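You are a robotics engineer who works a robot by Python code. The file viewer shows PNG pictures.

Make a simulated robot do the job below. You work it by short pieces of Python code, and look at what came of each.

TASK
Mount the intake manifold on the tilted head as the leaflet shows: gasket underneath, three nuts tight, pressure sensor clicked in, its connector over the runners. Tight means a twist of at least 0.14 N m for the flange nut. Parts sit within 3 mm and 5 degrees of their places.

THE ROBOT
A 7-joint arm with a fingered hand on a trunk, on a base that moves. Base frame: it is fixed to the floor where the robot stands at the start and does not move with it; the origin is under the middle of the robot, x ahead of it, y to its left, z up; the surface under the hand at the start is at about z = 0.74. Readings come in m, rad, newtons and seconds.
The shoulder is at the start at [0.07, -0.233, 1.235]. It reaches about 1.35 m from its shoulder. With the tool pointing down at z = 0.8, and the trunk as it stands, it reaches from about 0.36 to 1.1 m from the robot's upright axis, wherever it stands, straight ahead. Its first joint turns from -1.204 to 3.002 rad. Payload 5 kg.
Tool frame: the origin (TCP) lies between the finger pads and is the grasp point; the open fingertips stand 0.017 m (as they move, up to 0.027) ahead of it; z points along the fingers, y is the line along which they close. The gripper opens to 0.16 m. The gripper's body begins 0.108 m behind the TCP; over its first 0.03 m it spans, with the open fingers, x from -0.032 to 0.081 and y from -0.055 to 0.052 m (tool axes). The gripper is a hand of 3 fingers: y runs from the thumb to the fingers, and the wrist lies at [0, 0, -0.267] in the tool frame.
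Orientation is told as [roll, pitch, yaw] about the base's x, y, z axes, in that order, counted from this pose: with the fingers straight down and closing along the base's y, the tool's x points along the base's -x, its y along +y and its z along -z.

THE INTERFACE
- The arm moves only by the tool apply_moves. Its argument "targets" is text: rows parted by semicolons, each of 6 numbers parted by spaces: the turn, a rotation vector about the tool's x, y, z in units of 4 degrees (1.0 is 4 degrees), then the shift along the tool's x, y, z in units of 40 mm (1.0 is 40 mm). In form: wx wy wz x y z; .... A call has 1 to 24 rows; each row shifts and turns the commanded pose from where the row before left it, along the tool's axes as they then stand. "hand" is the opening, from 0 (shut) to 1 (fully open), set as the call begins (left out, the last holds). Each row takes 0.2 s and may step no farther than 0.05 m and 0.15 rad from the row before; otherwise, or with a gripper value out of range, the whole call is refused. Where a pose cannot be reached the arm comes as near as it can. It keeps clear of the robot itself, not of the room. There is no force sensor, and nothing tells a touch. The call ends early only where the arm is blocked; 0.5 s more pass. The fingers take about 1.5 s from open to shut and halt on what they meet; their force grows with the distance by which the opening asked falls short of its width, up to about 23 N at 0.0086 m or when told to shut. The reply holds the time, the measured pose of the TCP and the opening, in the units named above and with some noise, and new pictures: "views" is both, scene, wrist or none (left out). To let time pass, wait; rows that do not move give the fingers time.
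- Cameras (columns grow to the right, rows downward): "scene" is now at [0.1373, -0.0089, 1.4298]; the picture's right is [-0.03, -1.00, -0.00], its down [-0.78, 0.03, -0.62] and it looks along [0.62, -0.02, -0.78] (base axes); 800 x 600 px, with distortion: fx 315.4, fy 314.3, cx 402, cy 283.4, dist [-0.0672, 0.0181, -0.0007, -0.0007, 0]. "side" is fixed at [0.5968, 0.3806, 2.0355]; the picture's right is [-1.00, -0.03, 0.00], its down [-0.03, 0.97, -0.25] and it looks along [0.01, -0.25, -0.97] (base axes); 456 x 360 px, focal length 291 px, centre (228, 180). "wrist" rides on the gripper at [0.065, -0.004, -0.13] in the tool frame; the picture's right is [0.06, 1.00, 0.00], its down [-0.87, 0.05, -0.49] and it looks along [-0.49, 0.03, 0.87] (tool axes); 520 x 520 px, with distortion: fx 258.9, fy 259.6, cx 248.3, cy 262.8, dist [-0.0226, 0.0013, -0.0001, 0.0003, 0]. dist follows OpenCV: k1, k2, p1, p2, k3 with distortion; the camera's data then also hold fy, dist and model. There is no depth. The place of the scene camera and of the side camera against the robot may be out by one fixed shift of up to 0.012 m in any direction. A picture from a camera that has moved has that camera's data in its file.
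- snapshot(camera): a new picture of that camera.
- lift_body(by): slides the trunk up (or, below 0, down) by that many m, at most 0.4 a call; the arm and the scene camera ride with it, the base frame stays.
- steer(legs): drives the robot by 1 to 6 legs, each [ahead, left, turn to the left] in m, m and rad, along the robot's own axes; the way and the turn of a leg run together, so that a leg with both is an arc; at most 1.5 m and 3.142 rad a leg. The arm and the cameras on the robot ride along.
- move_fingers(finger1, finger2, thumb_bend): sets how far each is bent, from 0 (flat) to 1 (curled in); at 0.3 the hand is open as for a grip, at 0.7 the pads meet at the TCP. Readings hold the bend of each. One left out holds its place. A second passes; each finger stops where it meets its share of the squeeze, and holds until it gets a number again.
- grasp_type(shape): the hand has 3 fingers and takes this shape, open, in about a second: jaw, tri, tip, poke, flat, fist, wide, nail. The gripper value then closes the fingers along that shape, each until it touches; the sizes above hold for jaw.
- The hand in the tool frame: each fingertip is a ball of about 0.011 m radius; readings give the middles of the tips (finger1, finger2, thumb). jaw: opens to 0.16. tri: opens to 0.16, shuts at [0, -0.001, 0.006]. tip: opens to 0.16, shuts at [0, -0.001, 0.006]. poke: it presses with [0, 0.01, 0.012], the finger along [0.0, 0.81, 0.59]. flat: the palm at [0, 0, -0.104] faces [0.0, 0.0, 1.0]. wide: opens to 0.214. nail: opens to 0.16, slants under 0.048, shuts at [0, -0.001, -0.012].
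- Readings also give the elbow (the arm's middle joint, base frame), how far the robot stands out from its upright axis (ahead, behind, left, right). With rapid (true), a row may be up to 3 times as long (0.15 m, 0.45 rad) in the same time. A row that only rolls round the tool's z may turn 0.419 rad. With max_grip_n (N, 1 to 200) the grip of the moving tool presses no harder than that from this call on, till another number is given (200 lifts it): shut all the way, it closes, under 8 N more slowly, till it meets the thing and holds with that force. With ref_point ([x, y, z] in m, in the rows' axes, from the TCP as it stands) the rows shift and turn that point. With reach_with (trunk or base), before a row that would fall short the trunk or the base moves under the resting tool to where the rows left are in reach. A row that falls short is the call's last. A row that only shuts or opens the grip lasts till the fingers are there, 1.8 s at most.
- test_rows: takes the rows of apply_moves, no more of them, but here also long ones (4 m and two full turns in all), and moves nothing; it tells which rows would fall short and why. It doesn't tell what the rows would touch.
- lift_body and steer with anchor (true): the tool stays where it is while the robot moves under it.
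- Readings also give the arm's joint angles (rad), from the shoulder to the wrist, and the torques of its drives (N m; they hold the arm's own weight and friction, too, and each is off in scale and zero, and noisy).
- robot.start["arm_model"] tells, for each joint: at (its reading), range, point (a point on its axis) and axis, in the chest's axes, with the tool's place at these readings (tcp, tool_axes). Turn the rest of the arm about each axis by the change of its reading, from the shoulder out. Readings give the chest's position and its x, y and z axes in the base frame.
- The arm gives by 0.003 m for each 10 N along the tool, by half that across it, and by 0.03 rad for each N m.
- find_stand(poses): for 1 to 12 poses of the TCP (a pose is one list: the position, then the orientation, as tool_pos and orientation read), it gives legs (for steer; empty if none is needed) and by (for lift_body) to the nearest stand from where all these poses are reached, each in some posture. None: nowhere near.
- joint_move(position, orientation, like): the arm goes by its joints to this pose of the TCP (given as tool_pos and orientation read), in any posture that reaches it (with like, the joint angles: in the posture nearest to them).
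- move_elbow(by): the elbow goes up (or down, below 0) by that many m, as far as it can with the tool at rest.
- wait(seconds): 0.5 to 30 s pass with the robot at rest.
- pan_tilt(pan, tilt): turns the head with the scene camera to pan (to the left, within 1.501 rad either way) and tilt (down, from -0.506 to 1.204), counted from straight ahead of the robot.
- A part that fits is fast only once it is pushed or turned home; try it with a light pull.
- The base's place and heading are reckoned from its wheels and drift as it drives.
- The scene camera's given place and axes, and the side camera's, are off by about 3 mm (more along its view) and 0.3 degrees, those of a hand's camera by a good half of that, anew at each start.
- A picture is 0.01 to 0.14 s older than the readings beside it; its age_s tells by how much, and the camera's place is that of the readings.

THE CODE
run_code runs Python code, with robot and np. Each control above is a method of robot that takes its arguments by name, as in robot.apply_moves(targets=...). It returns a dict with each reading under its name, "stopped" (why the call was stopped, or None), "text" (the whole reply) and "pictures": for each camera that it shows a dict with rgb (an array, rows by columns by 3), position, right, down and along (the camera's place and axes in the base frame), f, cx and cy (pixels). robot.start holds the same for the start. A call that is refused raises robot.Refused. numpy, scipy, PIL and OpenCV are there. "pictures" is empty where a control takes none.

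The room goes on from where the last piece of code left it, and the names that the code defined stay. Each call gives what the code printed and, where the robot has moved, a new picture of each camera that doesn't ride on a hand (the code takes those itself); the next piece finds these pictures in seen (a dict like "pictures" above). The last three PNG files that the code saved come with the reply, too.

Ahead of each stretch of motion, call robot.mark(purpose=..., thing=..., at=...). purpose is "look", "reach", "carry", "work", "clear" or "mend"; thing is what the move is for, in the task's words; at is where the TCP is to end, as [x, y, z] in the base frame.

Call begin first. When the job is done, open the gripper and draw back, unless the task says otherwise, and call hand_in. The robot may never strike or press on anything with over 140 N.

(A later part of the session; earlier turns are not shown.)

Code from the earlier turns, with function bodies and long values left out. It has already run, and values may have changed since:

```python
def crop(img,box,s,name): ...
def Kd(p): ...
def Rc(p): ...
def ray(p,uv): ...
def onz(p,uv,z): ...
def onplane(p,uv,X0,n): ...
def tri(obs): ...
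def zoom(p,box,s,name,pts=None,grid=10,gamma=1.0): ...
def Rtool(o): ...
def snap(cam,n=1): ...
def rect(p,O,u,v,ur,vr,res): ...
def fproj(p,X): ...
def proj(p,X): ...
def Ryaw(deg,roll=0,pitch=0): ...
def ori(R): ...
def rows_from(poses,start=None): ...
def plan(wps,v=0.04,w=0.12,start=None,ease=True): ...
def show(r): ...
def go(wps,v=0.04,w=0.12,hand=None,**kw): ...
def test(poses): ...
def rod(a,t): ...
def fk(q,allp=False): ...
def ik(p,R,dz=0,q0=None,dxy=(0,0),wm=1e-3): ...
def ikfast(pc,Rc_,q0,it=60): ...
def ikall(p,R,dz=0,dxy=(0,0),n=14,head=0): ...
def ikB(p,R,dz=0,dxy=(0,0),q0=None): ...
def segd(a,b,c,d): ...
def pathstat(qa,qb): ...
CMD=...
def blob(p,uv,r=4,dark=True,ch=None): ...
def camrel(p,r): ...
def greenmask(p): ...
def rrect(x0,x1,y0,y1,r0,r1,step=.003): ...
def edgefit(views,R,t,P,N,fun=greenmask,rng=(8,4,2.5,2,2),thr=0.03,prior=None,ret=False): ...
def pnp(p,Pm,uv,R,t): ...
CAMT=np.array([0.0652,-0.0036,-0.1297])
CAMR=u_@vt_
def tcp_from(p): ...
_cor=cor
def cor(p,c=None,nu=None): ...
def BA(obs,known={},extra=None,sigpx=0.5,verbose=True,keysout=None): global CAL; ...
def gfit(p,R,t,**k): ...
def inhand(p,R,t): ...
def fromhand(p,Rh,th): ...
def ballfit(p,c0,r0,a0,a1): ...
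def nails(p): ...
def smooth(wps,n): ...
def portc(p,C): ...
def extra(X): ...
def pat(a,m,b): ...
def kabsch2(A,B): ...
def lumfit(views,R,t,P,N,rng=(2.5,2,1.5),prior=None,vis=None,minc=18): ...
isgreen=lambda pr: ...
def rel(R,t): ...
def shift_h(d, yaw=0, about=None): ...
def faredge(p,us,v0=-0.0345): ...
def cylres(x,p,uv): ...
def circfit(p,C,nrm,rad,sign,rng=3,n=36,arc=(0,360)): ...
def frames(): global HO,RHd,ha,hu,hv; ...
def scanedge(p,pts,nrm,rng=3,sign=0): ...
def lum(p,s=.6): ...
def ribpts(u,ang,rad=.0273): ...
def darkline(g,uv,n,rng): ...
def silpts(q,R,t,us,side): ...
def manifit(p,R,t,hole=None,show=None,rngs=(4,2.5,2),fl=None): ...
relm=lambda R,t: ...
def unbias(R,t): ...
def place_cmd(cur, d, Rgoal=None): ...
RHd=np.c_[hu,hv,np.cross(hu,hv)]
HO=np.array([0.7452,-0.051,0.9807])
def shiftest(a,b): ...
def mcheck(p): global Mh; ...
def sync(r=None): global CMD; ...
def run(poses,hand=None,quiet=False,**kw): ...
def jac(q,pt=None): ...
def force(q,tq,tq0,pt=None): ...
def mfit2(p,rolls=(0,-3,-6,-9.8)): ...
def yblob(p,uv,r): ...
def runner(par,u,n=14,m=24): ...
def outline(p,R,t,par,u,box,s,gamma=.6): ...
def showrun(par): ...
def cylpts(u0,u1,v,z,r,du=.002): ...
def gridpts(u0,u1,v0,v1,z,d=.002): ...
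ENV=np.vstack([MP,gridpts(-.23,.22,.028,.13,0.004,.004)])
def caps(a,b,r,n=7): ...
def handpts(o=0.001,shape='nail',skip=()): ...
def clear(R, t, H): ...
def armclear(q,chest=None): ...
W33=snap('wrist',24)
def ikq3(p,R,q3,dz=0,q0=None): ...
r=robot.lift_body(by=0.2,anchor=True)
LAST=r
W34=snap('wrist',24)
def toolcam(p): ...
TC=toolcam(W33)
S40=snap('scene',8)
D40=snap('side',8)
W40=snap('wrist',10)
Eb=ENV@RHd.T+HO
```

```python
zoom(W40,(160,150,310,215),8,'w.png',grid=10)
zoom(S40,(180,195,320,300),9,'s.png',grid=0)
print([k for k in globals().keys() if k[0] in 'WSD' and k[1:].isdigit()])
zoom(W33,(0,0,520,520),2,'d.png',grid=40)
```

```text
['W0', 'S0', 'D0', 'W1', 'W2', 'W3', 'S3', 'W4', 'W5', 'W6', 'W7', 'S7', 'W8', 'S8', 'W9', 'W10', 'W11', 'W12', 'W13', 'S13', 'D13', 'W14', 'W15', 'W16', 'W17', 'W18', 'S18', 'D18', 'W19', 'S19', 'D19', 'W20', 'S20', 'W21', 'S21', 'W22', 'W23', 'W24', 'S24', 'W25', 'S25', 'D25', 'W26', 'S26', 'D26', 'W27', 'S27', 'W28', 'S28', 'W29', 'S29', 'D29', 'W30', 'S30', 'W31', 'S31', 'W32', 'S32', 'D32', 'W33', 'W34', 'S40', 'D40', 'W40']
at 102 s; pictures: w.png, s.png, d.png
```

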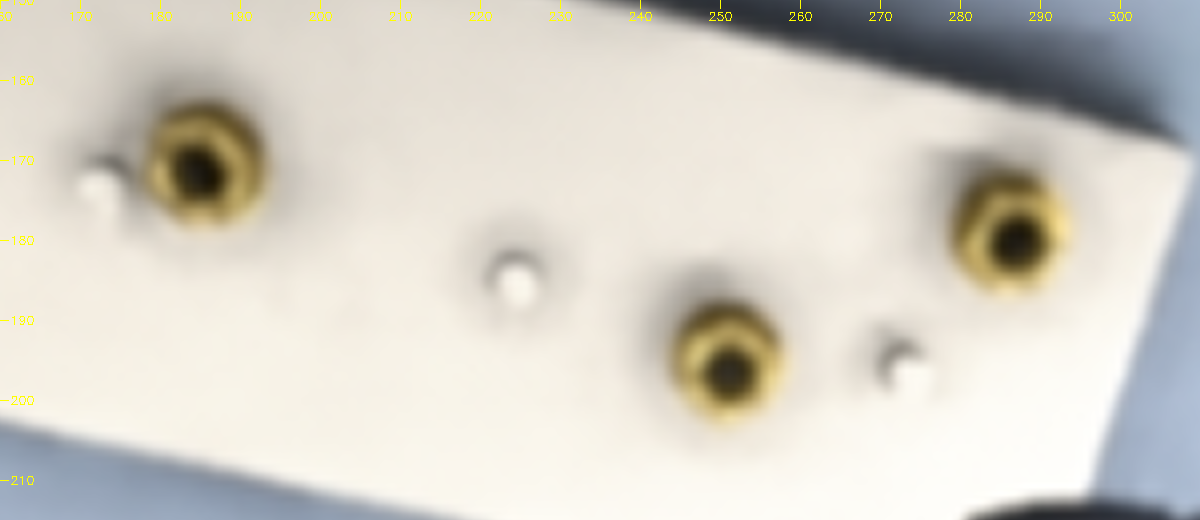

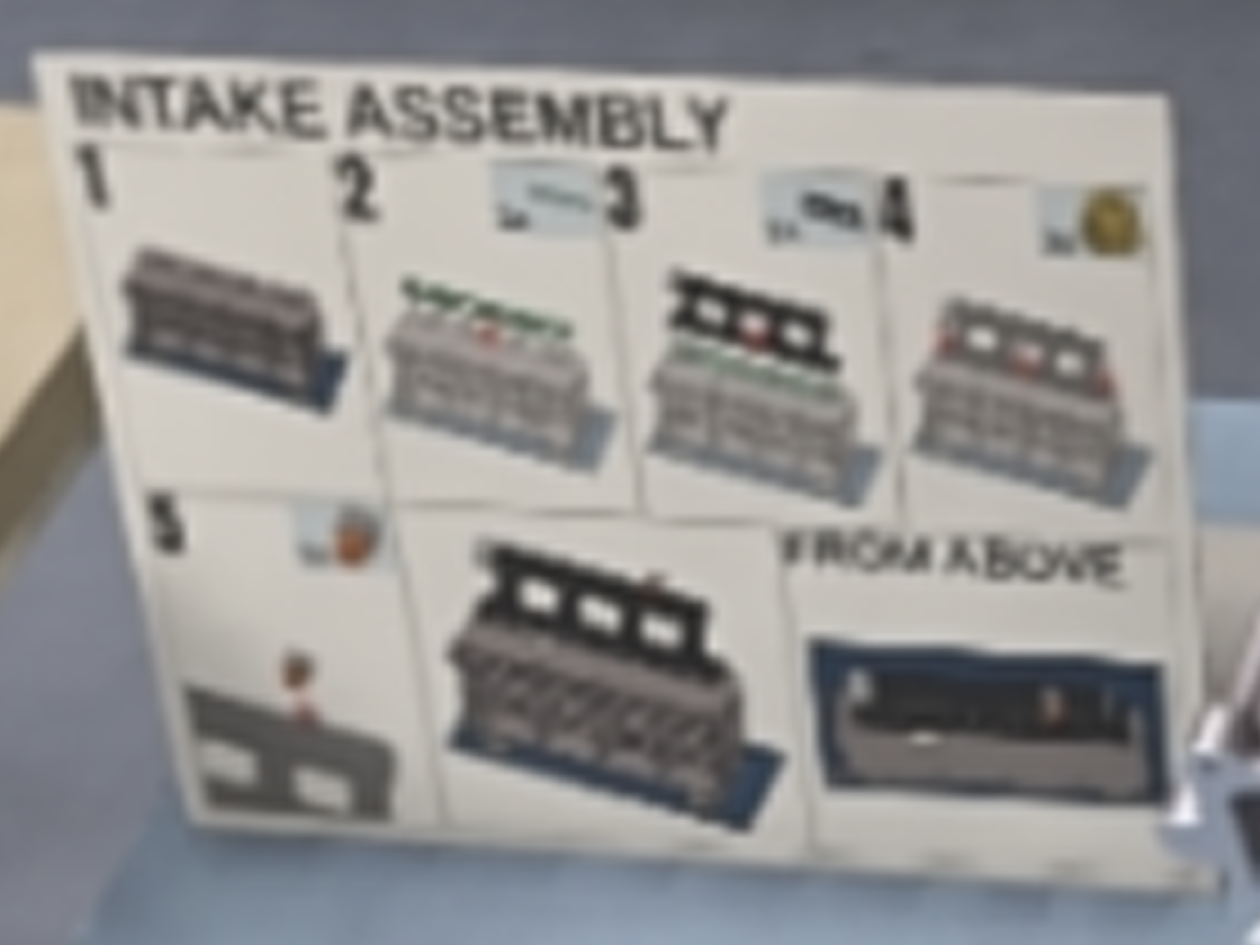

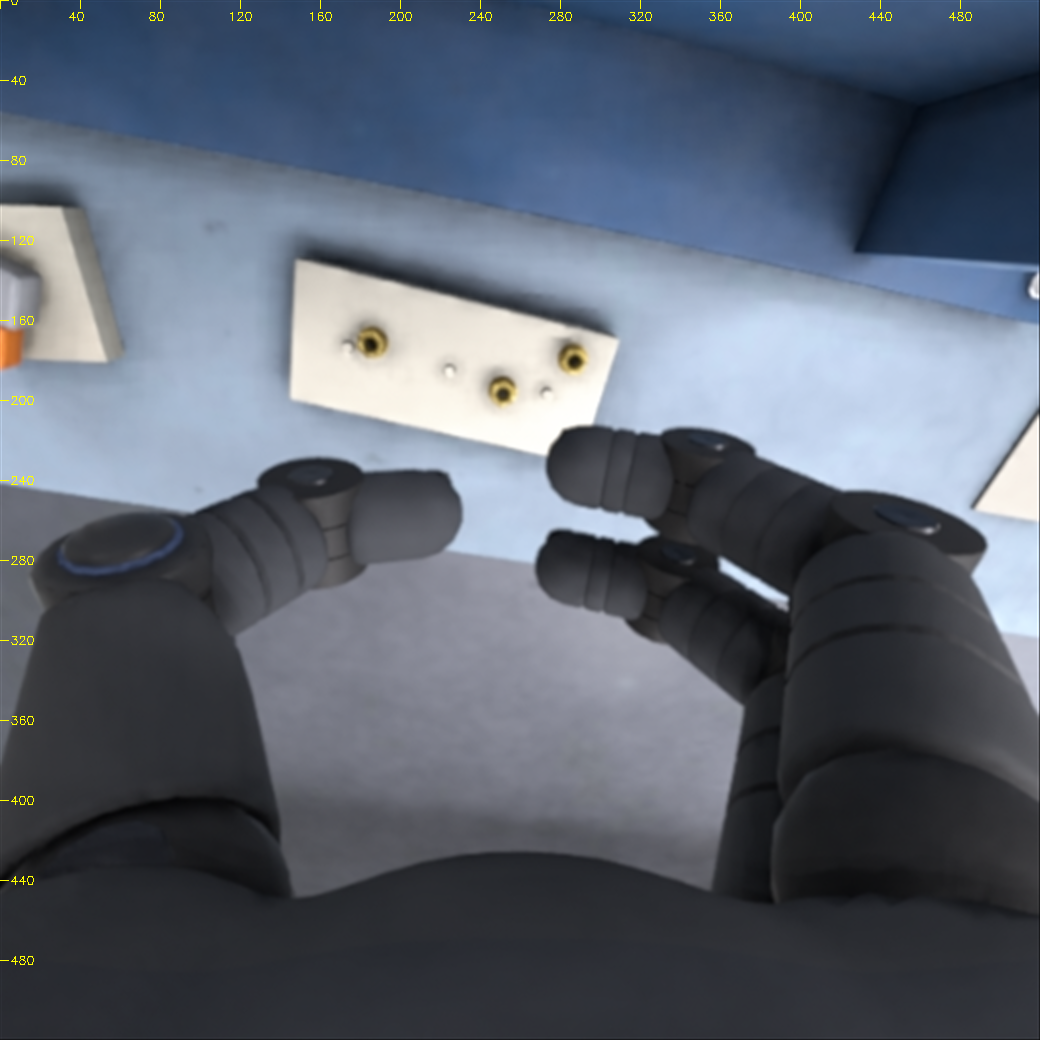

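```python
cW=cor(W40)
NUTuv={'A':(184.8,171.5),'B':(251.3,196.3),'C':(287.0,180.0)}
PEGuv=[(172.4,173.6),(224.5,185.8),(273.3,196.4)]
NUT={k:onz(cW,np.array(v),0.758) for k,v in NUTuv.items()}
PEG=[onz(cW,np.array(v),0.758) for v in PEGuv]
print(NUT,PEG)
def tipclear(n,yaw,xo,obs,o0=0.016):
    R=Ryaw(yaw);t=np.array([n[0],n[1],0.7525])-R@np.array([xo,0,0])
    best=1
    for o in np.linspace(o0,-0.008,7):
        H=handpts(o)[:,:]
        # add nails
        N=[]
        for x,sg in((.015,1),(-.015,1),(0,-1)):
            for dx in(-.005,0,.005):N.append([x+dx,sg*(o/2+.006),-.001,.0015])
        H=np.vstack([H,N]);P=H[:,:3]@R.T+t
        for (c,r,h) in obs:
            dh=np.maximum(np.linalg.norm(P[:,:2]-c[:2],axis=1)-r,0);dz=np.maximum(P[:,2]-(0.752+h),0)
            best=min(best,(np.hypot(dh,dz)-H[:,3]).min())
    return best
for k in 'BAC':
    obs=[(p,.002,.008) for p in PEG]+[(NUT[j],.0065,.006) for j in NUT if j!=k and (k=='B' or j!='B')]
    for xo in(-.0075,.0075):
        print(k,xo,[(y,round(tipclear(NUT[k],y,xo,obs)*1e3)) for y in range(-120,121,15)])
```

```text
{'A': array([ 0.9104, -0.0823,  0.758 ]), 'B': array([ 0.9281, -0.0243,  0.758 ]), 'C': array([0.9121, 0.0055, 0.758 ])} [array([ 0.9127, -0.093 ,  0.758 ]), array([ 0.9204, -0.0483,  0.758 ]), array([ 0.927 , -0.0048,  0.758 ])]
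B -0.0075 [(-120, -3), (-105, -1), (-90, -3), (-75, -5), (-60, -5), (-45, -3), (-30, -4), (-15, -4), (0, -6), (15, -5), (30, -6), (45, -4), (60, -2), (75, -4), (90, -6), (105, -6), (120, -4)]
B 0.0075 [(-120, -5), (-105, -3), (-90, 3), (-75, 1), (-60, -3), (-45, -6), (-30, -6), (-15, -6), (0, -4), (15, -1), (30, 0), (45, -2), (60, -4), (75, -5), (90, -4), (105, -2), (120, -2)]
A -0.0075 [(-120, -6), (-105, -5), (-90, -5), (-75, -3), (-60, -3), (-45, -1), (-30, 2), (-15, 0), (0, -2), (15, -5), (30, -6), (45, -7), (60, -7), (75, -7), (90, -5), (105, -3), (120, -1)]
A 0.0075 [(-120, 2), (-105, 0), (-90, -2), (-75, -4), (-60, -6), (-45, -7), (-30, -7), (-15, -7), (0, -6), (15, -4), (30, -4), (45, -2), (60, 1), (75, 0), (90, -2), (105, -3), (120, -5)]
C -0.0075 [(-120, -4), (-105, -6), (-90, -5), (-75, -4), (-60, -2), (-45, 0), (-30, 2), (-15, 4), (0, 7), (15, 2), (30, 2), (45, -2), (60, -5), (75, -7), (90, -7), (105, -5), (120, -3)]
C 0.0075 [(-120, -2), (-105, 2), (-90, 1), (-75, -2), (-60, -4), (-45, -4), (-30, -2), (-15, -3), (0, -4), (15, -6), (30, -7), (45, -6), (60, -3), (75, 1), (90, 5), (105, 8), (120, 5)]
at 102 s; pictures: none, as the robot has not moved
```

```python
qn=np.array(LAST['joint angles']);print(armclear(qn))
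for k,xo,yaw in(('C',-.0075,0),('C',-.0075,-10),('B',.0075,-90),('A',-.0075,-30)):
    R=Ryaw(yaw);t=np.r_[NUT[k][:2],0.7525]-R@np.array([xo,0,0])
    for dz in(0.2,0.3):
        q,e,m,pts=ikB(t,R,dz,q0=qn)
        print(k,yaw,dz,t.round(4),q.round(2),round(e,4),round(armclear(q,np.array(LAST['chest position'])+[0,0,dz-.2]),4),pts[3:].round(3).tolist())
```

```text
0.10993960955943578
C 0 0.2 [0.9046 0.0055 0.7525] [ 1.35  0.09 -1.96  0.9  -1.11  0.07  0.87] 0.0 0.0639 [[0.616, -0.249, 1.298], [0.899, 0.01, 1.113], [0.905, 0.005, 1.019], [0.905, 0.005, 0.964]]
C 0 0.3 [0.9046 0.0055 0.7525] [ 1.19 -0.   -1.91  0.61 -1.07  0.04  0.69] 0.0 0.064 [[0.587, -0.195, 1.315], [0.902, 0.008, 1.113], [0.905, 0.005, 1.019], [0.905, 0.005, 0.964]]
C -10 0.2 [0.9047 0.0068 0.7525] [ 1.35  0.09 -1.96  0.9  -1.11  0.07  1.05] 0.0 0.0639 [[0.616, -0.248, 1.298], [0.899, 0.011, 1.113], [0.905, 0.007, 1.019], [0.905, 0.007, 0.964]]
C -10 0.3 [0.9047 0.0068 0.7525] [ 1.19 -0.01 -1.91  0.61 -1.07  0.04  0.87] 0.0 0.0639 [[0.587, -0.193, 1.315], [0.903, 0.009, 1.113], [0.905, 0.007, 1.019], [0.905, 0.007, 0.964]]
B -90 0.2 [ 0.9281 -0.0318  0.7525] [ 1.32  0.11 -1.87  0.82 -1.16  0.03  2.32] 0.0 0.0672 [[0.611, -0.262, 1.282], [0.926, -0.03, 1.113], [0.928, -0.032, 1.019], [0.928, -0.032, 0.964]]
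B -90 0.3 [ 0.9281 -0.0318  0.7525] [ 1.17 -0.01 -1.84  0.48 -1.09  0.04  2.13] 0.0 0.0735 [[0.583, -0.191, 1.307], [0.926, -0.029, 1.113], [0.928, -0.032, 1.019], [0.928, -0.032, 0.964]]
A -30 0.2 [ 0.9039 -0.0786  0.7525] [ 1.36  0.22 -1.96  1.   -1.1   0.05  1.35] 0.0 0.0589 [[0.611, -0.322, 1.305], [0.9, -0.075, 1.113], [0.904, -0.079, 1.019], [0.904, -0.079, 0.964]]
A -30 0.3 [ 0.9039 -0.0786  0.7525] [ 1.21  0.14 -1.9   0.75 -1.05  0.01  1.2 ] 0.0 0.0625 [[0.59, -0.276, 1.323], [0.903, -0.078, 1.113], [0.904, -0.079, 1.019], [0.904, -0.079, 0.964]]
at 102 s; pictures: none, as the robot has not moved
```

```python
XO=-0.008
R=Ryaw(0);tC=np.r_[NUT['C'][:2],0.7525]-R@np.array([XO,0,0])
robot.mark(purpose='reach',thing='flange nut',at=tC.round(4).tolist())
r=run(smooth([(tC+[0.004,-0.004,0.055],R),(tC+[0,0,0.018],R)],5),hand=0.015/0.16,max_grip_n=5)
W41=snap('wrist',12);c=cor(W41)
zoom(W41,(170,160,330,310),7,'w.png',pts=proj(c,[NUT['C']]))
print(armclear(LAST['joint angles']))
```

```text
t 104.1 pos [0.9058, 0.0047, 0.7694] ori [ 0.06 -0.11  0.11] w 0.0149 stopped None
  err mm [ 1.7 -0.8 -1.1] deg [ 0.06 -0.11  0.11] q [1.47, 0.068, -2.197, 1.016, -0.963, 0.22, 1.049]
  tips [[0.0147, 0.0181, -0.0118], [-0.0153, 0.0174, -0.0118], [-0.0004, -0.0184, -0.0138]] tq [60.1, -0.63, 13.26, -3.69, 0.04, 0.19, 0.04]
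0.07081193878390257
at 104 s; pictures: scene, side, w.png
```

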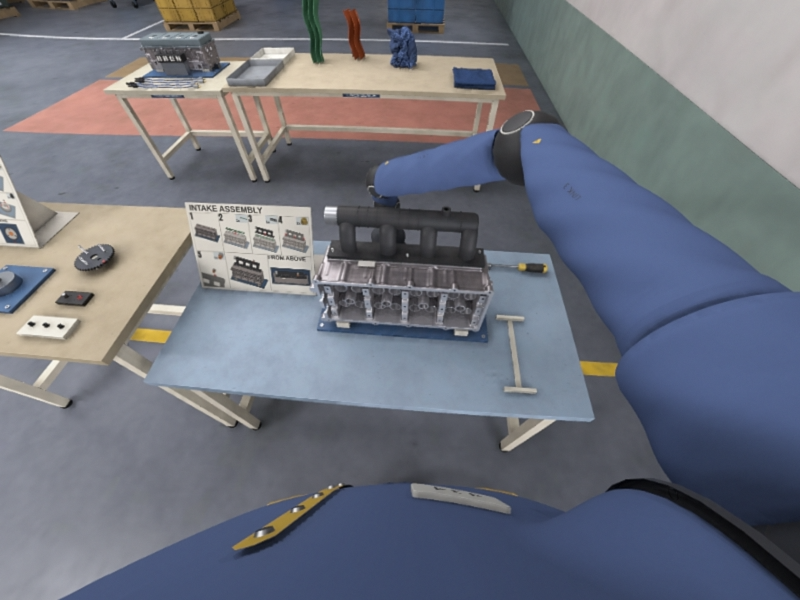

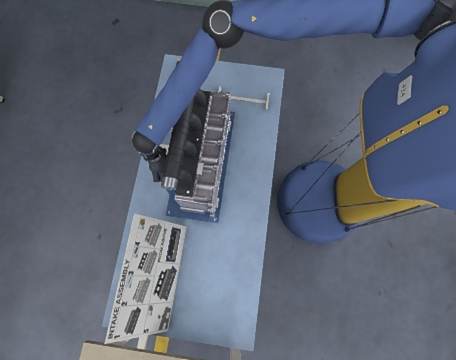

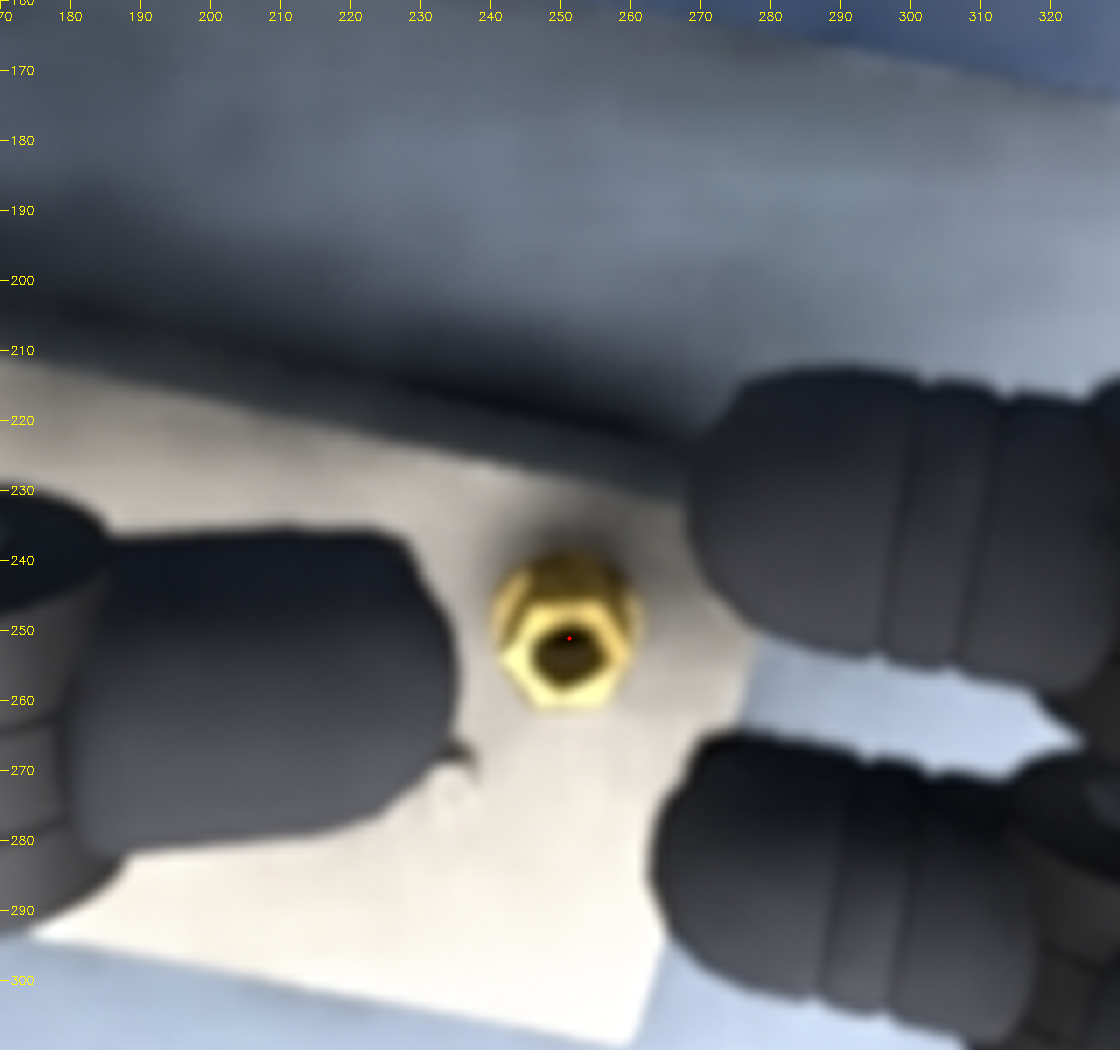

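```python
zoom(W41,(0,120,340,330),3.6,'w.png',grid=20)
```

```text
at 104 s; pictures: w.png
```

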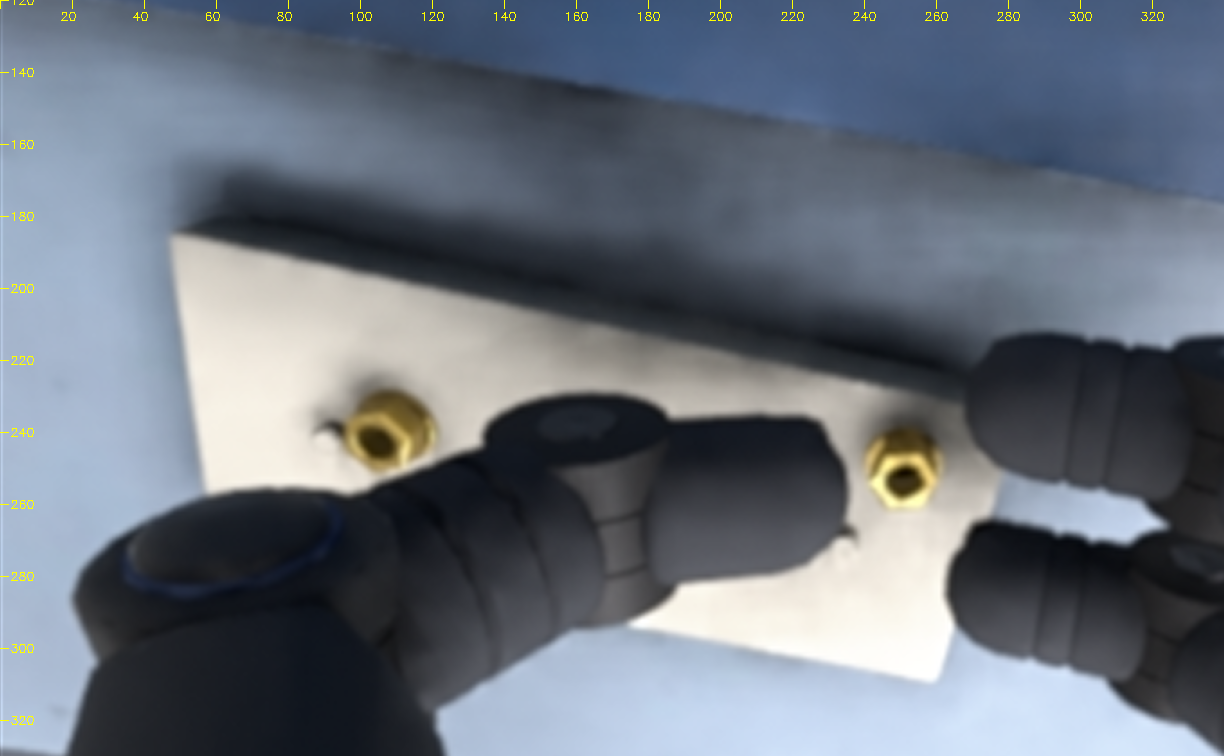

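```python
c41=cor(W41)
for nm,a,b in(('A',(184.8,171.5),(104.4,242.6)),('C',(287,180),(251.2,253.6)),('corner',(147.6,128.6),(47.3,184.7)),('peg',(172.4,173.6),(90.2,241.2))):
    print(nm,tri([(cW,np.array(a)),(c41,np.array(b))]))
tp,Rt=tcp_from(W41);print(tp,np.degrees(ori(Rt)))
for z in(.757,.758,.759,.760):
    P=onz(c41,np.array([251.2,253.6]),z);print(z,P.round(4),(Rt.T@(P-tp)*1e3).round(1))
# tray edge thickness
print(onz(c41,np.array([200,219.3]),.752),onz(c41,np.array([200,210.8]),.740))
# nut side: flange rim
print([onz(c41,np.array(u),.7525).round(4) for u in((251.3,238.7),(240.3,248.5),(262.0,248.5))])
```

```text
A (array([ 0.9094, -0.0812,  0.7629]), array([-0., -0.,  0.,  0.]))
C (array([0.9114, 0.0052, 0.7624]), array([ 0.5,  0.2, -0.3, -0.2]))
corner (array([ 0.8794, -0.1113,  0.7544]), array([ 0.1,  0.1, -0.1, -0.1]))
peg (array([ 0.9128, -0.0939,  0.7559]), array([-0.4, -0.5,  0.3,  0.3]))
[0.9042 0.0035 0.7694] [-0.0721 -0.0598  0.0865]
0.757 [0.9143 0.0057 0.757 ] [-10.    2.1  12.4]
0.758 [0.9138 0.0056 0.758 ] [-9.5  2.1 11.4]
0.759 [0.9132 0.0056 0.759 ] [-9.   2.1 10.4]
0.76 [0.9127 0.0055 0.76  ] [-8.5  2.   9.4]
[ 0.8957 -0.0264  0.752 ] [ 0.8945 -0.0283  0.74  ]
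[array([0.9062, 0.0052, 0.7525]), array([ 0.9134, -0.0013,  0.7525]), array([0.9126, 0.0125, 0.7525])]
at 104 s; pictures: none, as the robot has not moved
```

```python
Pn=CMD[0]+CMD[1]@np.array([-.0079,.0020,.0082])
R=Ryaw(-10);t=Pn-R@np.array([-.008,.001,-.0065]);print(t)
r=run(smooth([(t,R)],4))
W42=snap('wrist',12);c=toolcam(W42)
zoom(W42,(190,210,320,320),8,'w.png',pts=proj(c,[[-.008,.001,-.0065]]))
for z in(-.008,-.0065,-.005):print(z,onz(c,np.array([251,275.]),z))
```

```text
[0.9039 0.0079 0.7558]
t 105.2 pos [0.9063, 0.0068, 0.7534] ori [ 0.29  0.06 -9.8 ] w 0.0149 stopped None
  err mm [ 2.4 -1.1 -2.4] deg [0.29 0.01 0.2 ] q [1.428, 0.065, -2.154, 0.97, -0.988, 0.194, 1.176]
  tips [[0.0147, 0.0181, -0.0118], [-0.0153, 0.0174, -0.0118], [-0.0004, -0.0184, -0.0138]] tq [61.22, -0.32, 13.48, -3.1, 0.1, 0.08, 0.15]
-0.008 [-0.0129  0.002  -0.008 ]
-0.0065 [-0.0138  0.0021 -0.0065]
-0.005 [-0.0148  0.0022 -0.005 ]
at 105 s; pictures: scene, side, w.png
```

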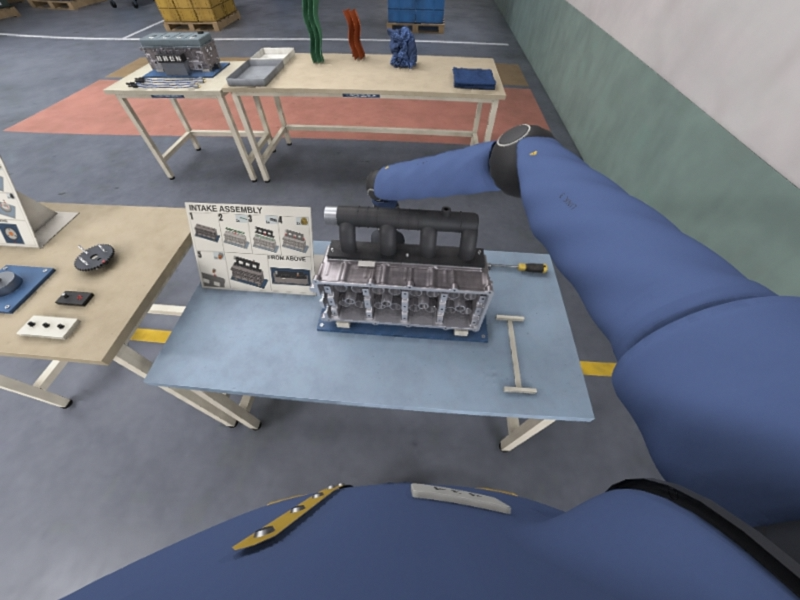

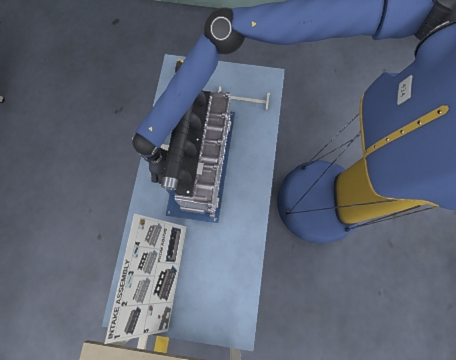

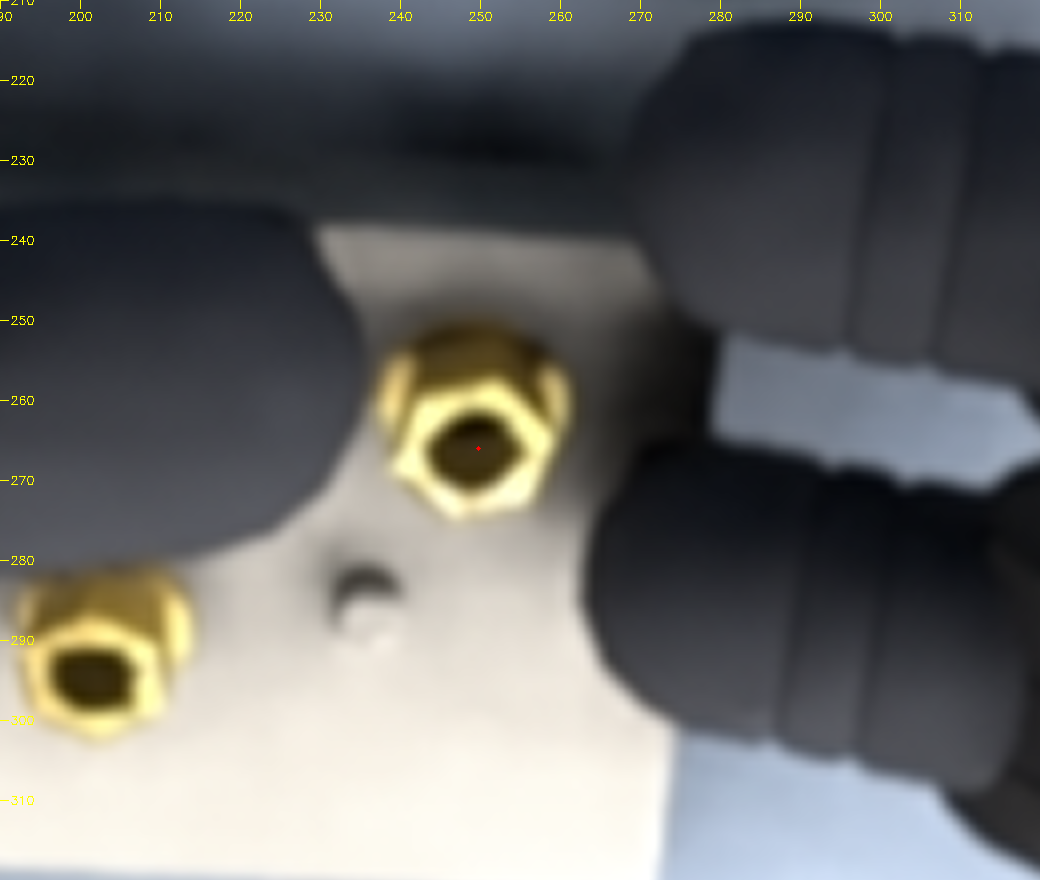

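```python
r=run([tuple(CMD)],hand=0.0,max_grip_n=5)
print(r['bend'])
W43=snap('wrist',12);c=toolcam(W43)
zoom(W43,(190,210,320,320),8,'w.png',pts=proj(c,[[-.008,.001,-.0065]]),gamma=.7)
```

```text
t 106.3 pos [0.9067, 0.0078, 0.7533] ori [ 0.29  0.06 -9.8 ] w 0.002 stopped None
  err mm [ 2.8 -0.1 -2.5] deg [0.29 0.01 0.2 ] q [1.429, 0.066, -2.154, 0.972, -0.988, 0.192, 1.176]
  tips [[0.0143, 0.0088, -0.0121], [-0.0141, 0.0122, -0.0108], [0.0004, -0.0137, -0.0128]] tq [59.5, -0.16, 13.1, -2.4, 0.24, 0.14, 0.11]
[0.75, 0.73, 0.6]
at 106 s; pictures: scene, side, w.png
```

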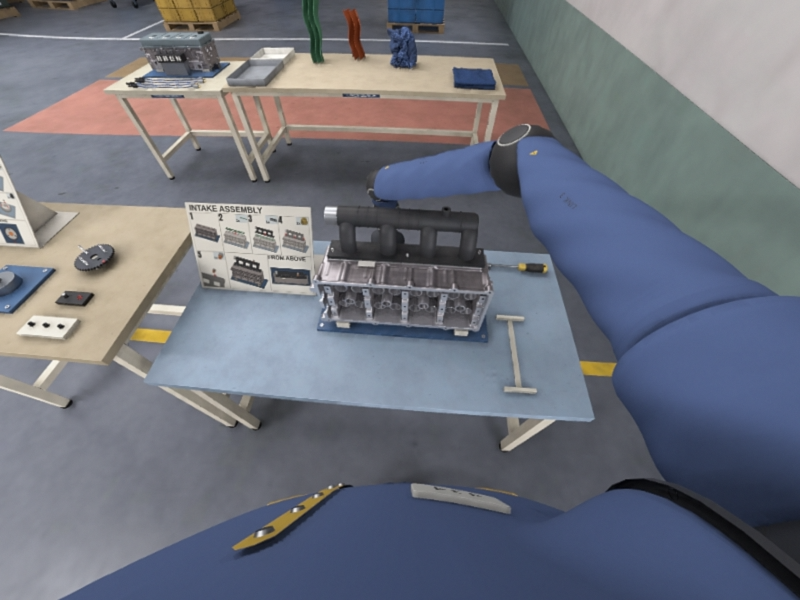

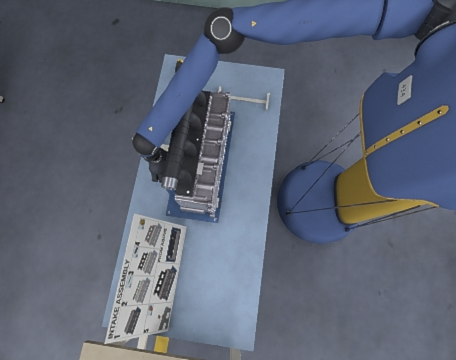

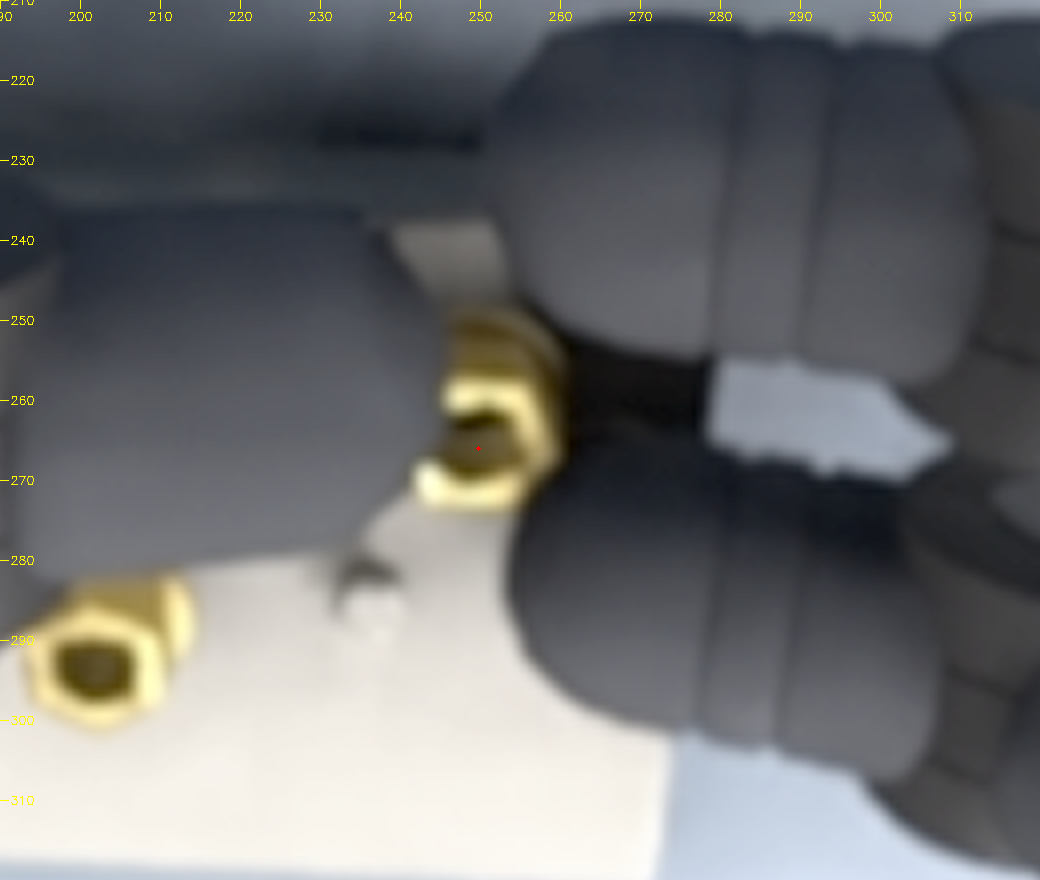

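```python
SL=np.array([0.7573,0.1551,1.0035]);SM=np.array([0.7321,-0.0493,1.0035]);SR=np.array([0.7360,-0.2479,1.0035])
robot.mark(purpose='carry',thing='flange nut',at=(SL+[-0.006,0.005,0.002]).round(4).tolist())
p0,R0=CMD[0].copy(),CMD[1].copy()
r=run([(p0+[0,0,z],R0) for z in(.003,.009,.017,.025)])
W44=snap('wrist',12);c=toolcam(W44)
zoom(W44,(190,210,320,320),8,'w.png',pts=proj(c,[[-.008,.001,-.0065]]),gamma=.7)
```

```text
t 107.6 pos [0.9061, 0.0073, 0.7791] ori [ 0.29 -0.06 -9.8 ] w 0.0014 stopped None
  err mm [ 2.2 -0.6 -1.7] deg [ 0.27 -0.11  0.2 ] q [1.459, 0.084, -2.135, 1.014, -1.012, 0.187, 1.187]
  tips [[0.0147, 0.0084, -0.0129], [-0.0155, 0.0128, -0.011], [0.0004, -0.0137, -0.0128]] tq [60.33, -0.6, 14.44, -3.28, 0.14, 0.29, 0.01]
at 108 s; pictures: scene, side, w.png
```

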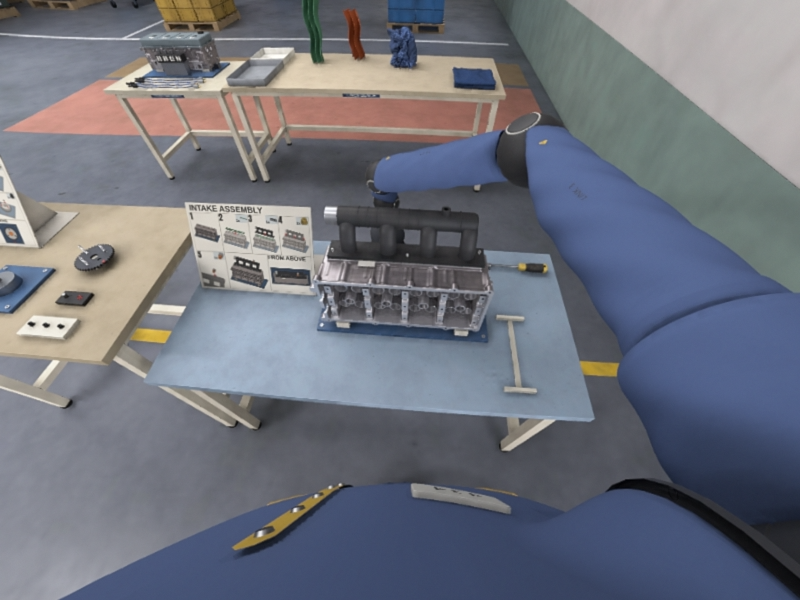

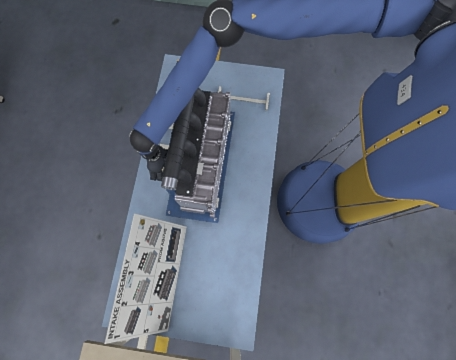

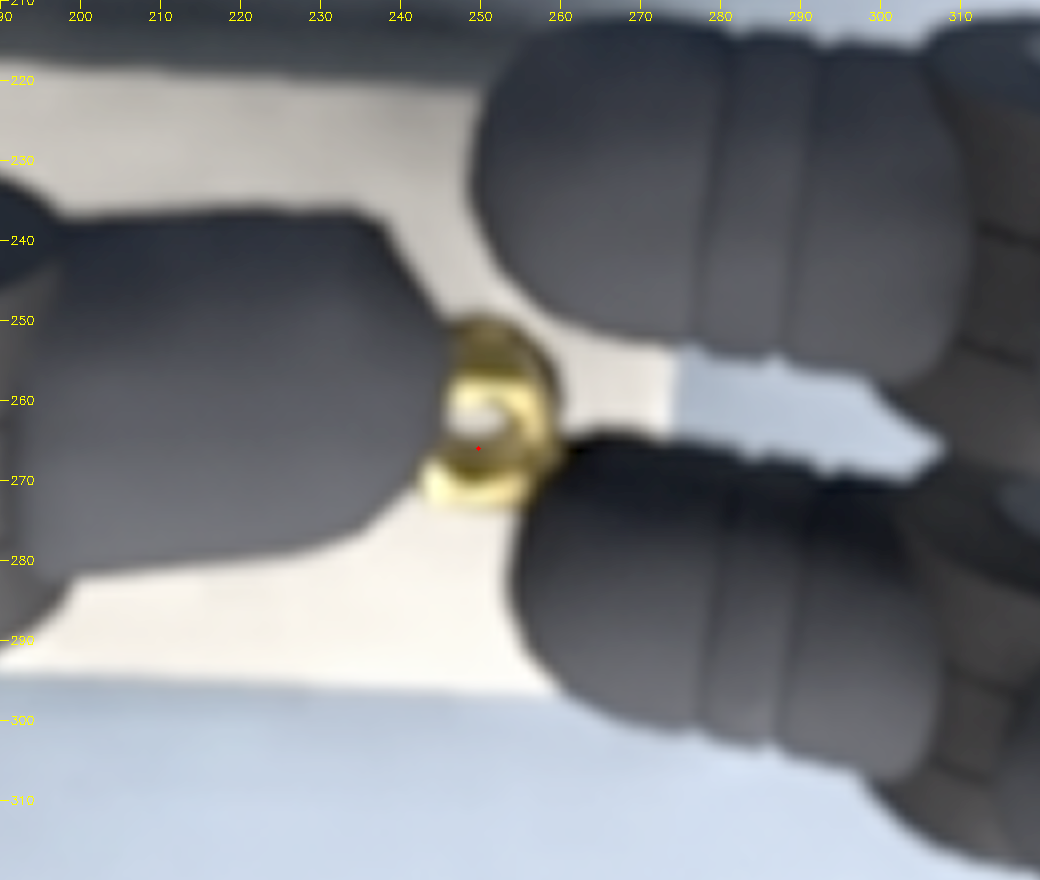

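```python
print('leaflet corner',tri([(cor(S40),np.array([309.8,205.7])),(cor(D40),np.array([134,213.5]))]))
NT=np.array([-.0080,.0012,-.0055])  # nut top centre in tool frame
def pathclear(poses,o=0.002,shape='nail',H=None):
    H=handpts(o,shape) if H is None else H
    return [round(clear(RHd.T@R,RHd.T@(p-HO),H)[0]*1e3) for p,R in poses]
RL=Ryaw(-36);tL=SL-RL@np.array([-.008,.0012,.002])
wps=[([0.922,0.012,0.90],Ryaw(-12)),([0.922,0.04,1.06],Ryaw(-20)),([0.87,0.09,1.14],Ryaw(-28)),([0.79,0.14,1.145],Ryaw(-35)),(tL+[-0.012,0,0.10],RL),(tL+[0,0,0.035],RL)]
P=smooth(wps,18);print(pathclear(P));print([ (p.round(3).tolist()) for p,R in P]);
print(pathclear([(tL+[0,0,z],RL) for z in (.03,.02,.01,0,-.005,-.009)]))
test(P);
```

```text
leaflet corner (array([0.9376, 0.2418, 1.0057]), array([-0.2,  0.2, -0.2, -0.3]))
[47, 48, 52, 50, 27, 19, 41, 73, 72, 64, 54, 41, 42, 33, 15, 3, 1, 2]
[[0.905, 0.008, 0.787], [0.908, 0.008, 0.801], [0.914, 0.009, 0.826], [0.919, 0.01, 0.862], [0.922, 0.012, 0.907], [0.922, 0.017, 0.952], [0.922, 0.025, 0.999], [0.922, 0.035, 1.043], [0.917, 0.049, 1.084], [0.893, 0.072, 1.125], [0.863, 0.096, 1.141], [0.823, 0.122, 1.144], [0.785, 0.142, 1.144], [0.743, 0.157, 1.118], [0.738, 0.159, 1.089], [0.742, 0.159, 1.063], [0.747, 0.159, 1.047], [0.75, 0.159, 1.04]]
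[3, 7, 11, 9, 6, 2]
every row is in reach
fingertips at the last pose, as now bent (base frame): [[0.743, 0.173, 1.05], [0.77, 0.16, 1.049], [0.742, 0.147, 1.05]]
at 108 s; pictures: scene, side
```

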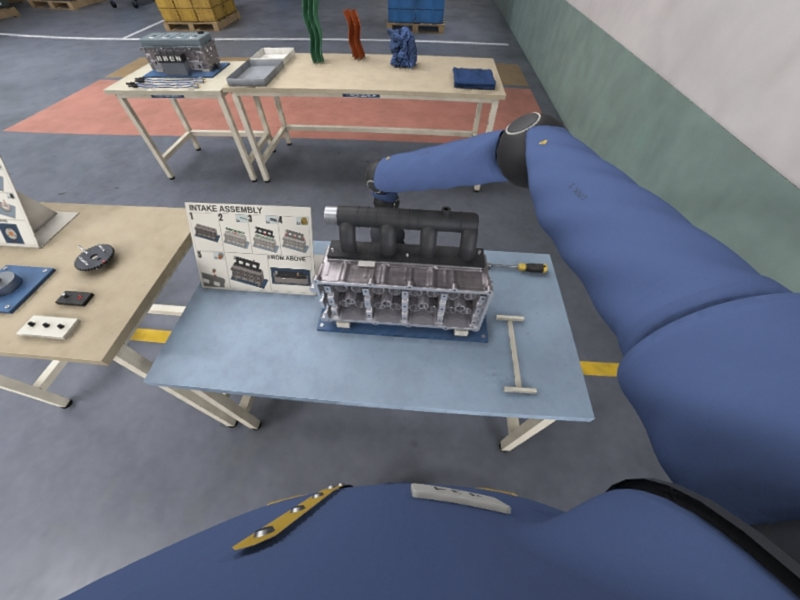

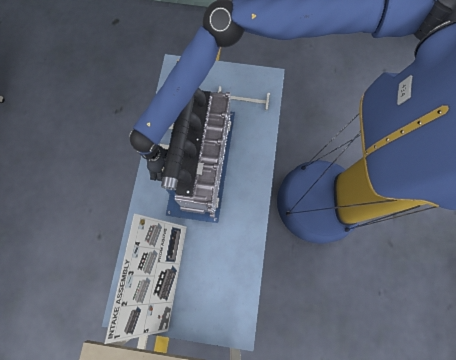

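```python
def posefor(S,yaw,dz,off=(0,0),n=np.array([-.008,.0012,.002]),R=None):
    R=Ryaw(yaw) if R is None else R
    return (S+[off[0],off[1],dz]-R@n,R)
for yaw in range(-90,31,10):
    print(yaw,pathclear([posefor(SL,yaw,z) for z in(.03,.02,.01,0,-.003,-.006)]),pathclear([posefor(SL,yaw,z) for z in(.01,0,-.003)],o=.012))
for off in((-.01,0),(-.02,0),(-.01,.01),(-.02,.01),(-.02,.02),(-.03,.01)):
    print(off,pathclear([posefor(SL,-36,z,off) for z in(.12,.1,.08,.06,.04,.03,.02,.01)]))
```

```text
-90 [-10, -12, -11, -11, -11, -12] [-10, -11, -11]
-80 [-10, -11, -11, -11, -11, -12] [-10, -11, -11]
-70 [-11, -11, -12, -11, -12, -12] [-11, -12, -12]
-60 [-9, -6, -4, -6, -7, -7] [-4, -6, -7]
-50 [-4, -1, 2, 0, -1, -1] [3, 0, 0]
-40 [1, 5, 9, 6, 5, 5] [10, 7, 6]
-30 [7, 10, 10, 8, 7, 5] [10, 8, 8]
-20 [9, 6, 3, 1, 1, 1] [3, 1, 1]
-10 [3, 0, -3, -5, -6, -6] [-4, -6, -7]
0 [-3, -6, -9, -12, -12, -13] [-11, -12, -12]
10 [-8, -12, -12, -12, -13, -13] [-12, -13, -12]
20 [-13, -12, -12, -13, -12, -12] [-13, -13, -13]
30 [-12, -12, -13, -13, -13, -13] [-13, -13, -13]
(-0.01, 0) [41, 25, 12, 5, 6, 8, 11, 13]
(-0.02, 0) [46, 31, 19, 13, 12, 14, 16, 16]
(-0.01, 0.01) [42, 27, 17, 11, 14, 16, 19, 22]
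(-0.02, 0.01) [48, 35, 24, 19, 19, 21, 24, 23]
(-0.02, 0.02) [50, 38, 29, 25, 27, 29, 32, 24]
(-0.03, 0.01) [55, 41, 32, 26, 26, 28, 29, 23]
at 108 s; pictures: none, as the robot has not moved
```

```python
RL=Ryaw(-33)
h1=posefor(SL,-33,0.018,(-.021,.0136))
wps=[([0.925,0.012,0.90],Ryaw(-12)),([0.925,0.04,1.06],Ryaw(-20)),([0.87,0.09,1.14],Ryaw(-27)),([0.785,0.145,1.145],Ryaw(-32)),(h1[0]+[-.002,0.002,0.07],RL),h1]
P=smooth(wps,19);print(pathclear(P))
r=run(P)
W45=snap('wrist',12);S45=snap('scene',12);c=cor(W45)
zoom(W45,(0,0,520,520),2,'w.png',pts=proj(c,[SL,SM,SR]),grid=40,gamma=.7)
zoom(W45,(190,220,320,330),8,'w2.png',pts=proj(c,[SL]),gamma=.7)
zoom(S45,(290,215,370,275),12,'s.png',pts=proj(cor(S45),[SL]),gamma=.7)
```

```text
[47, 49, 54, 51, 34, 22, 38, 70, 77, 67, 57, 43, 42, 39, 35, 27, 26, 29, 30]
t 111.9 pos [0.729, 0.1716, 1.0222] ori [  0.06   0.   -32.83] w 0.0009 stopped None
  err mm [ 0.1 -0.5 -1.3] deg [ 0.05 -0.03  0.17] q [1.803, 0.021, -2.004, 1.583, -1.143, 0.22, 2.133]
  tips [[0.0147, 0.0084, -0.0129], [-0.0154, 0.012, -0.011], [0.0004, -0.0137, -0.0128]] tq [53.77, 4.79, 17.87, -3.06, 0.02, 0.29, 0.03]
at 112 s; pictures: scene, side, w.png, w2.png, s.png
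```

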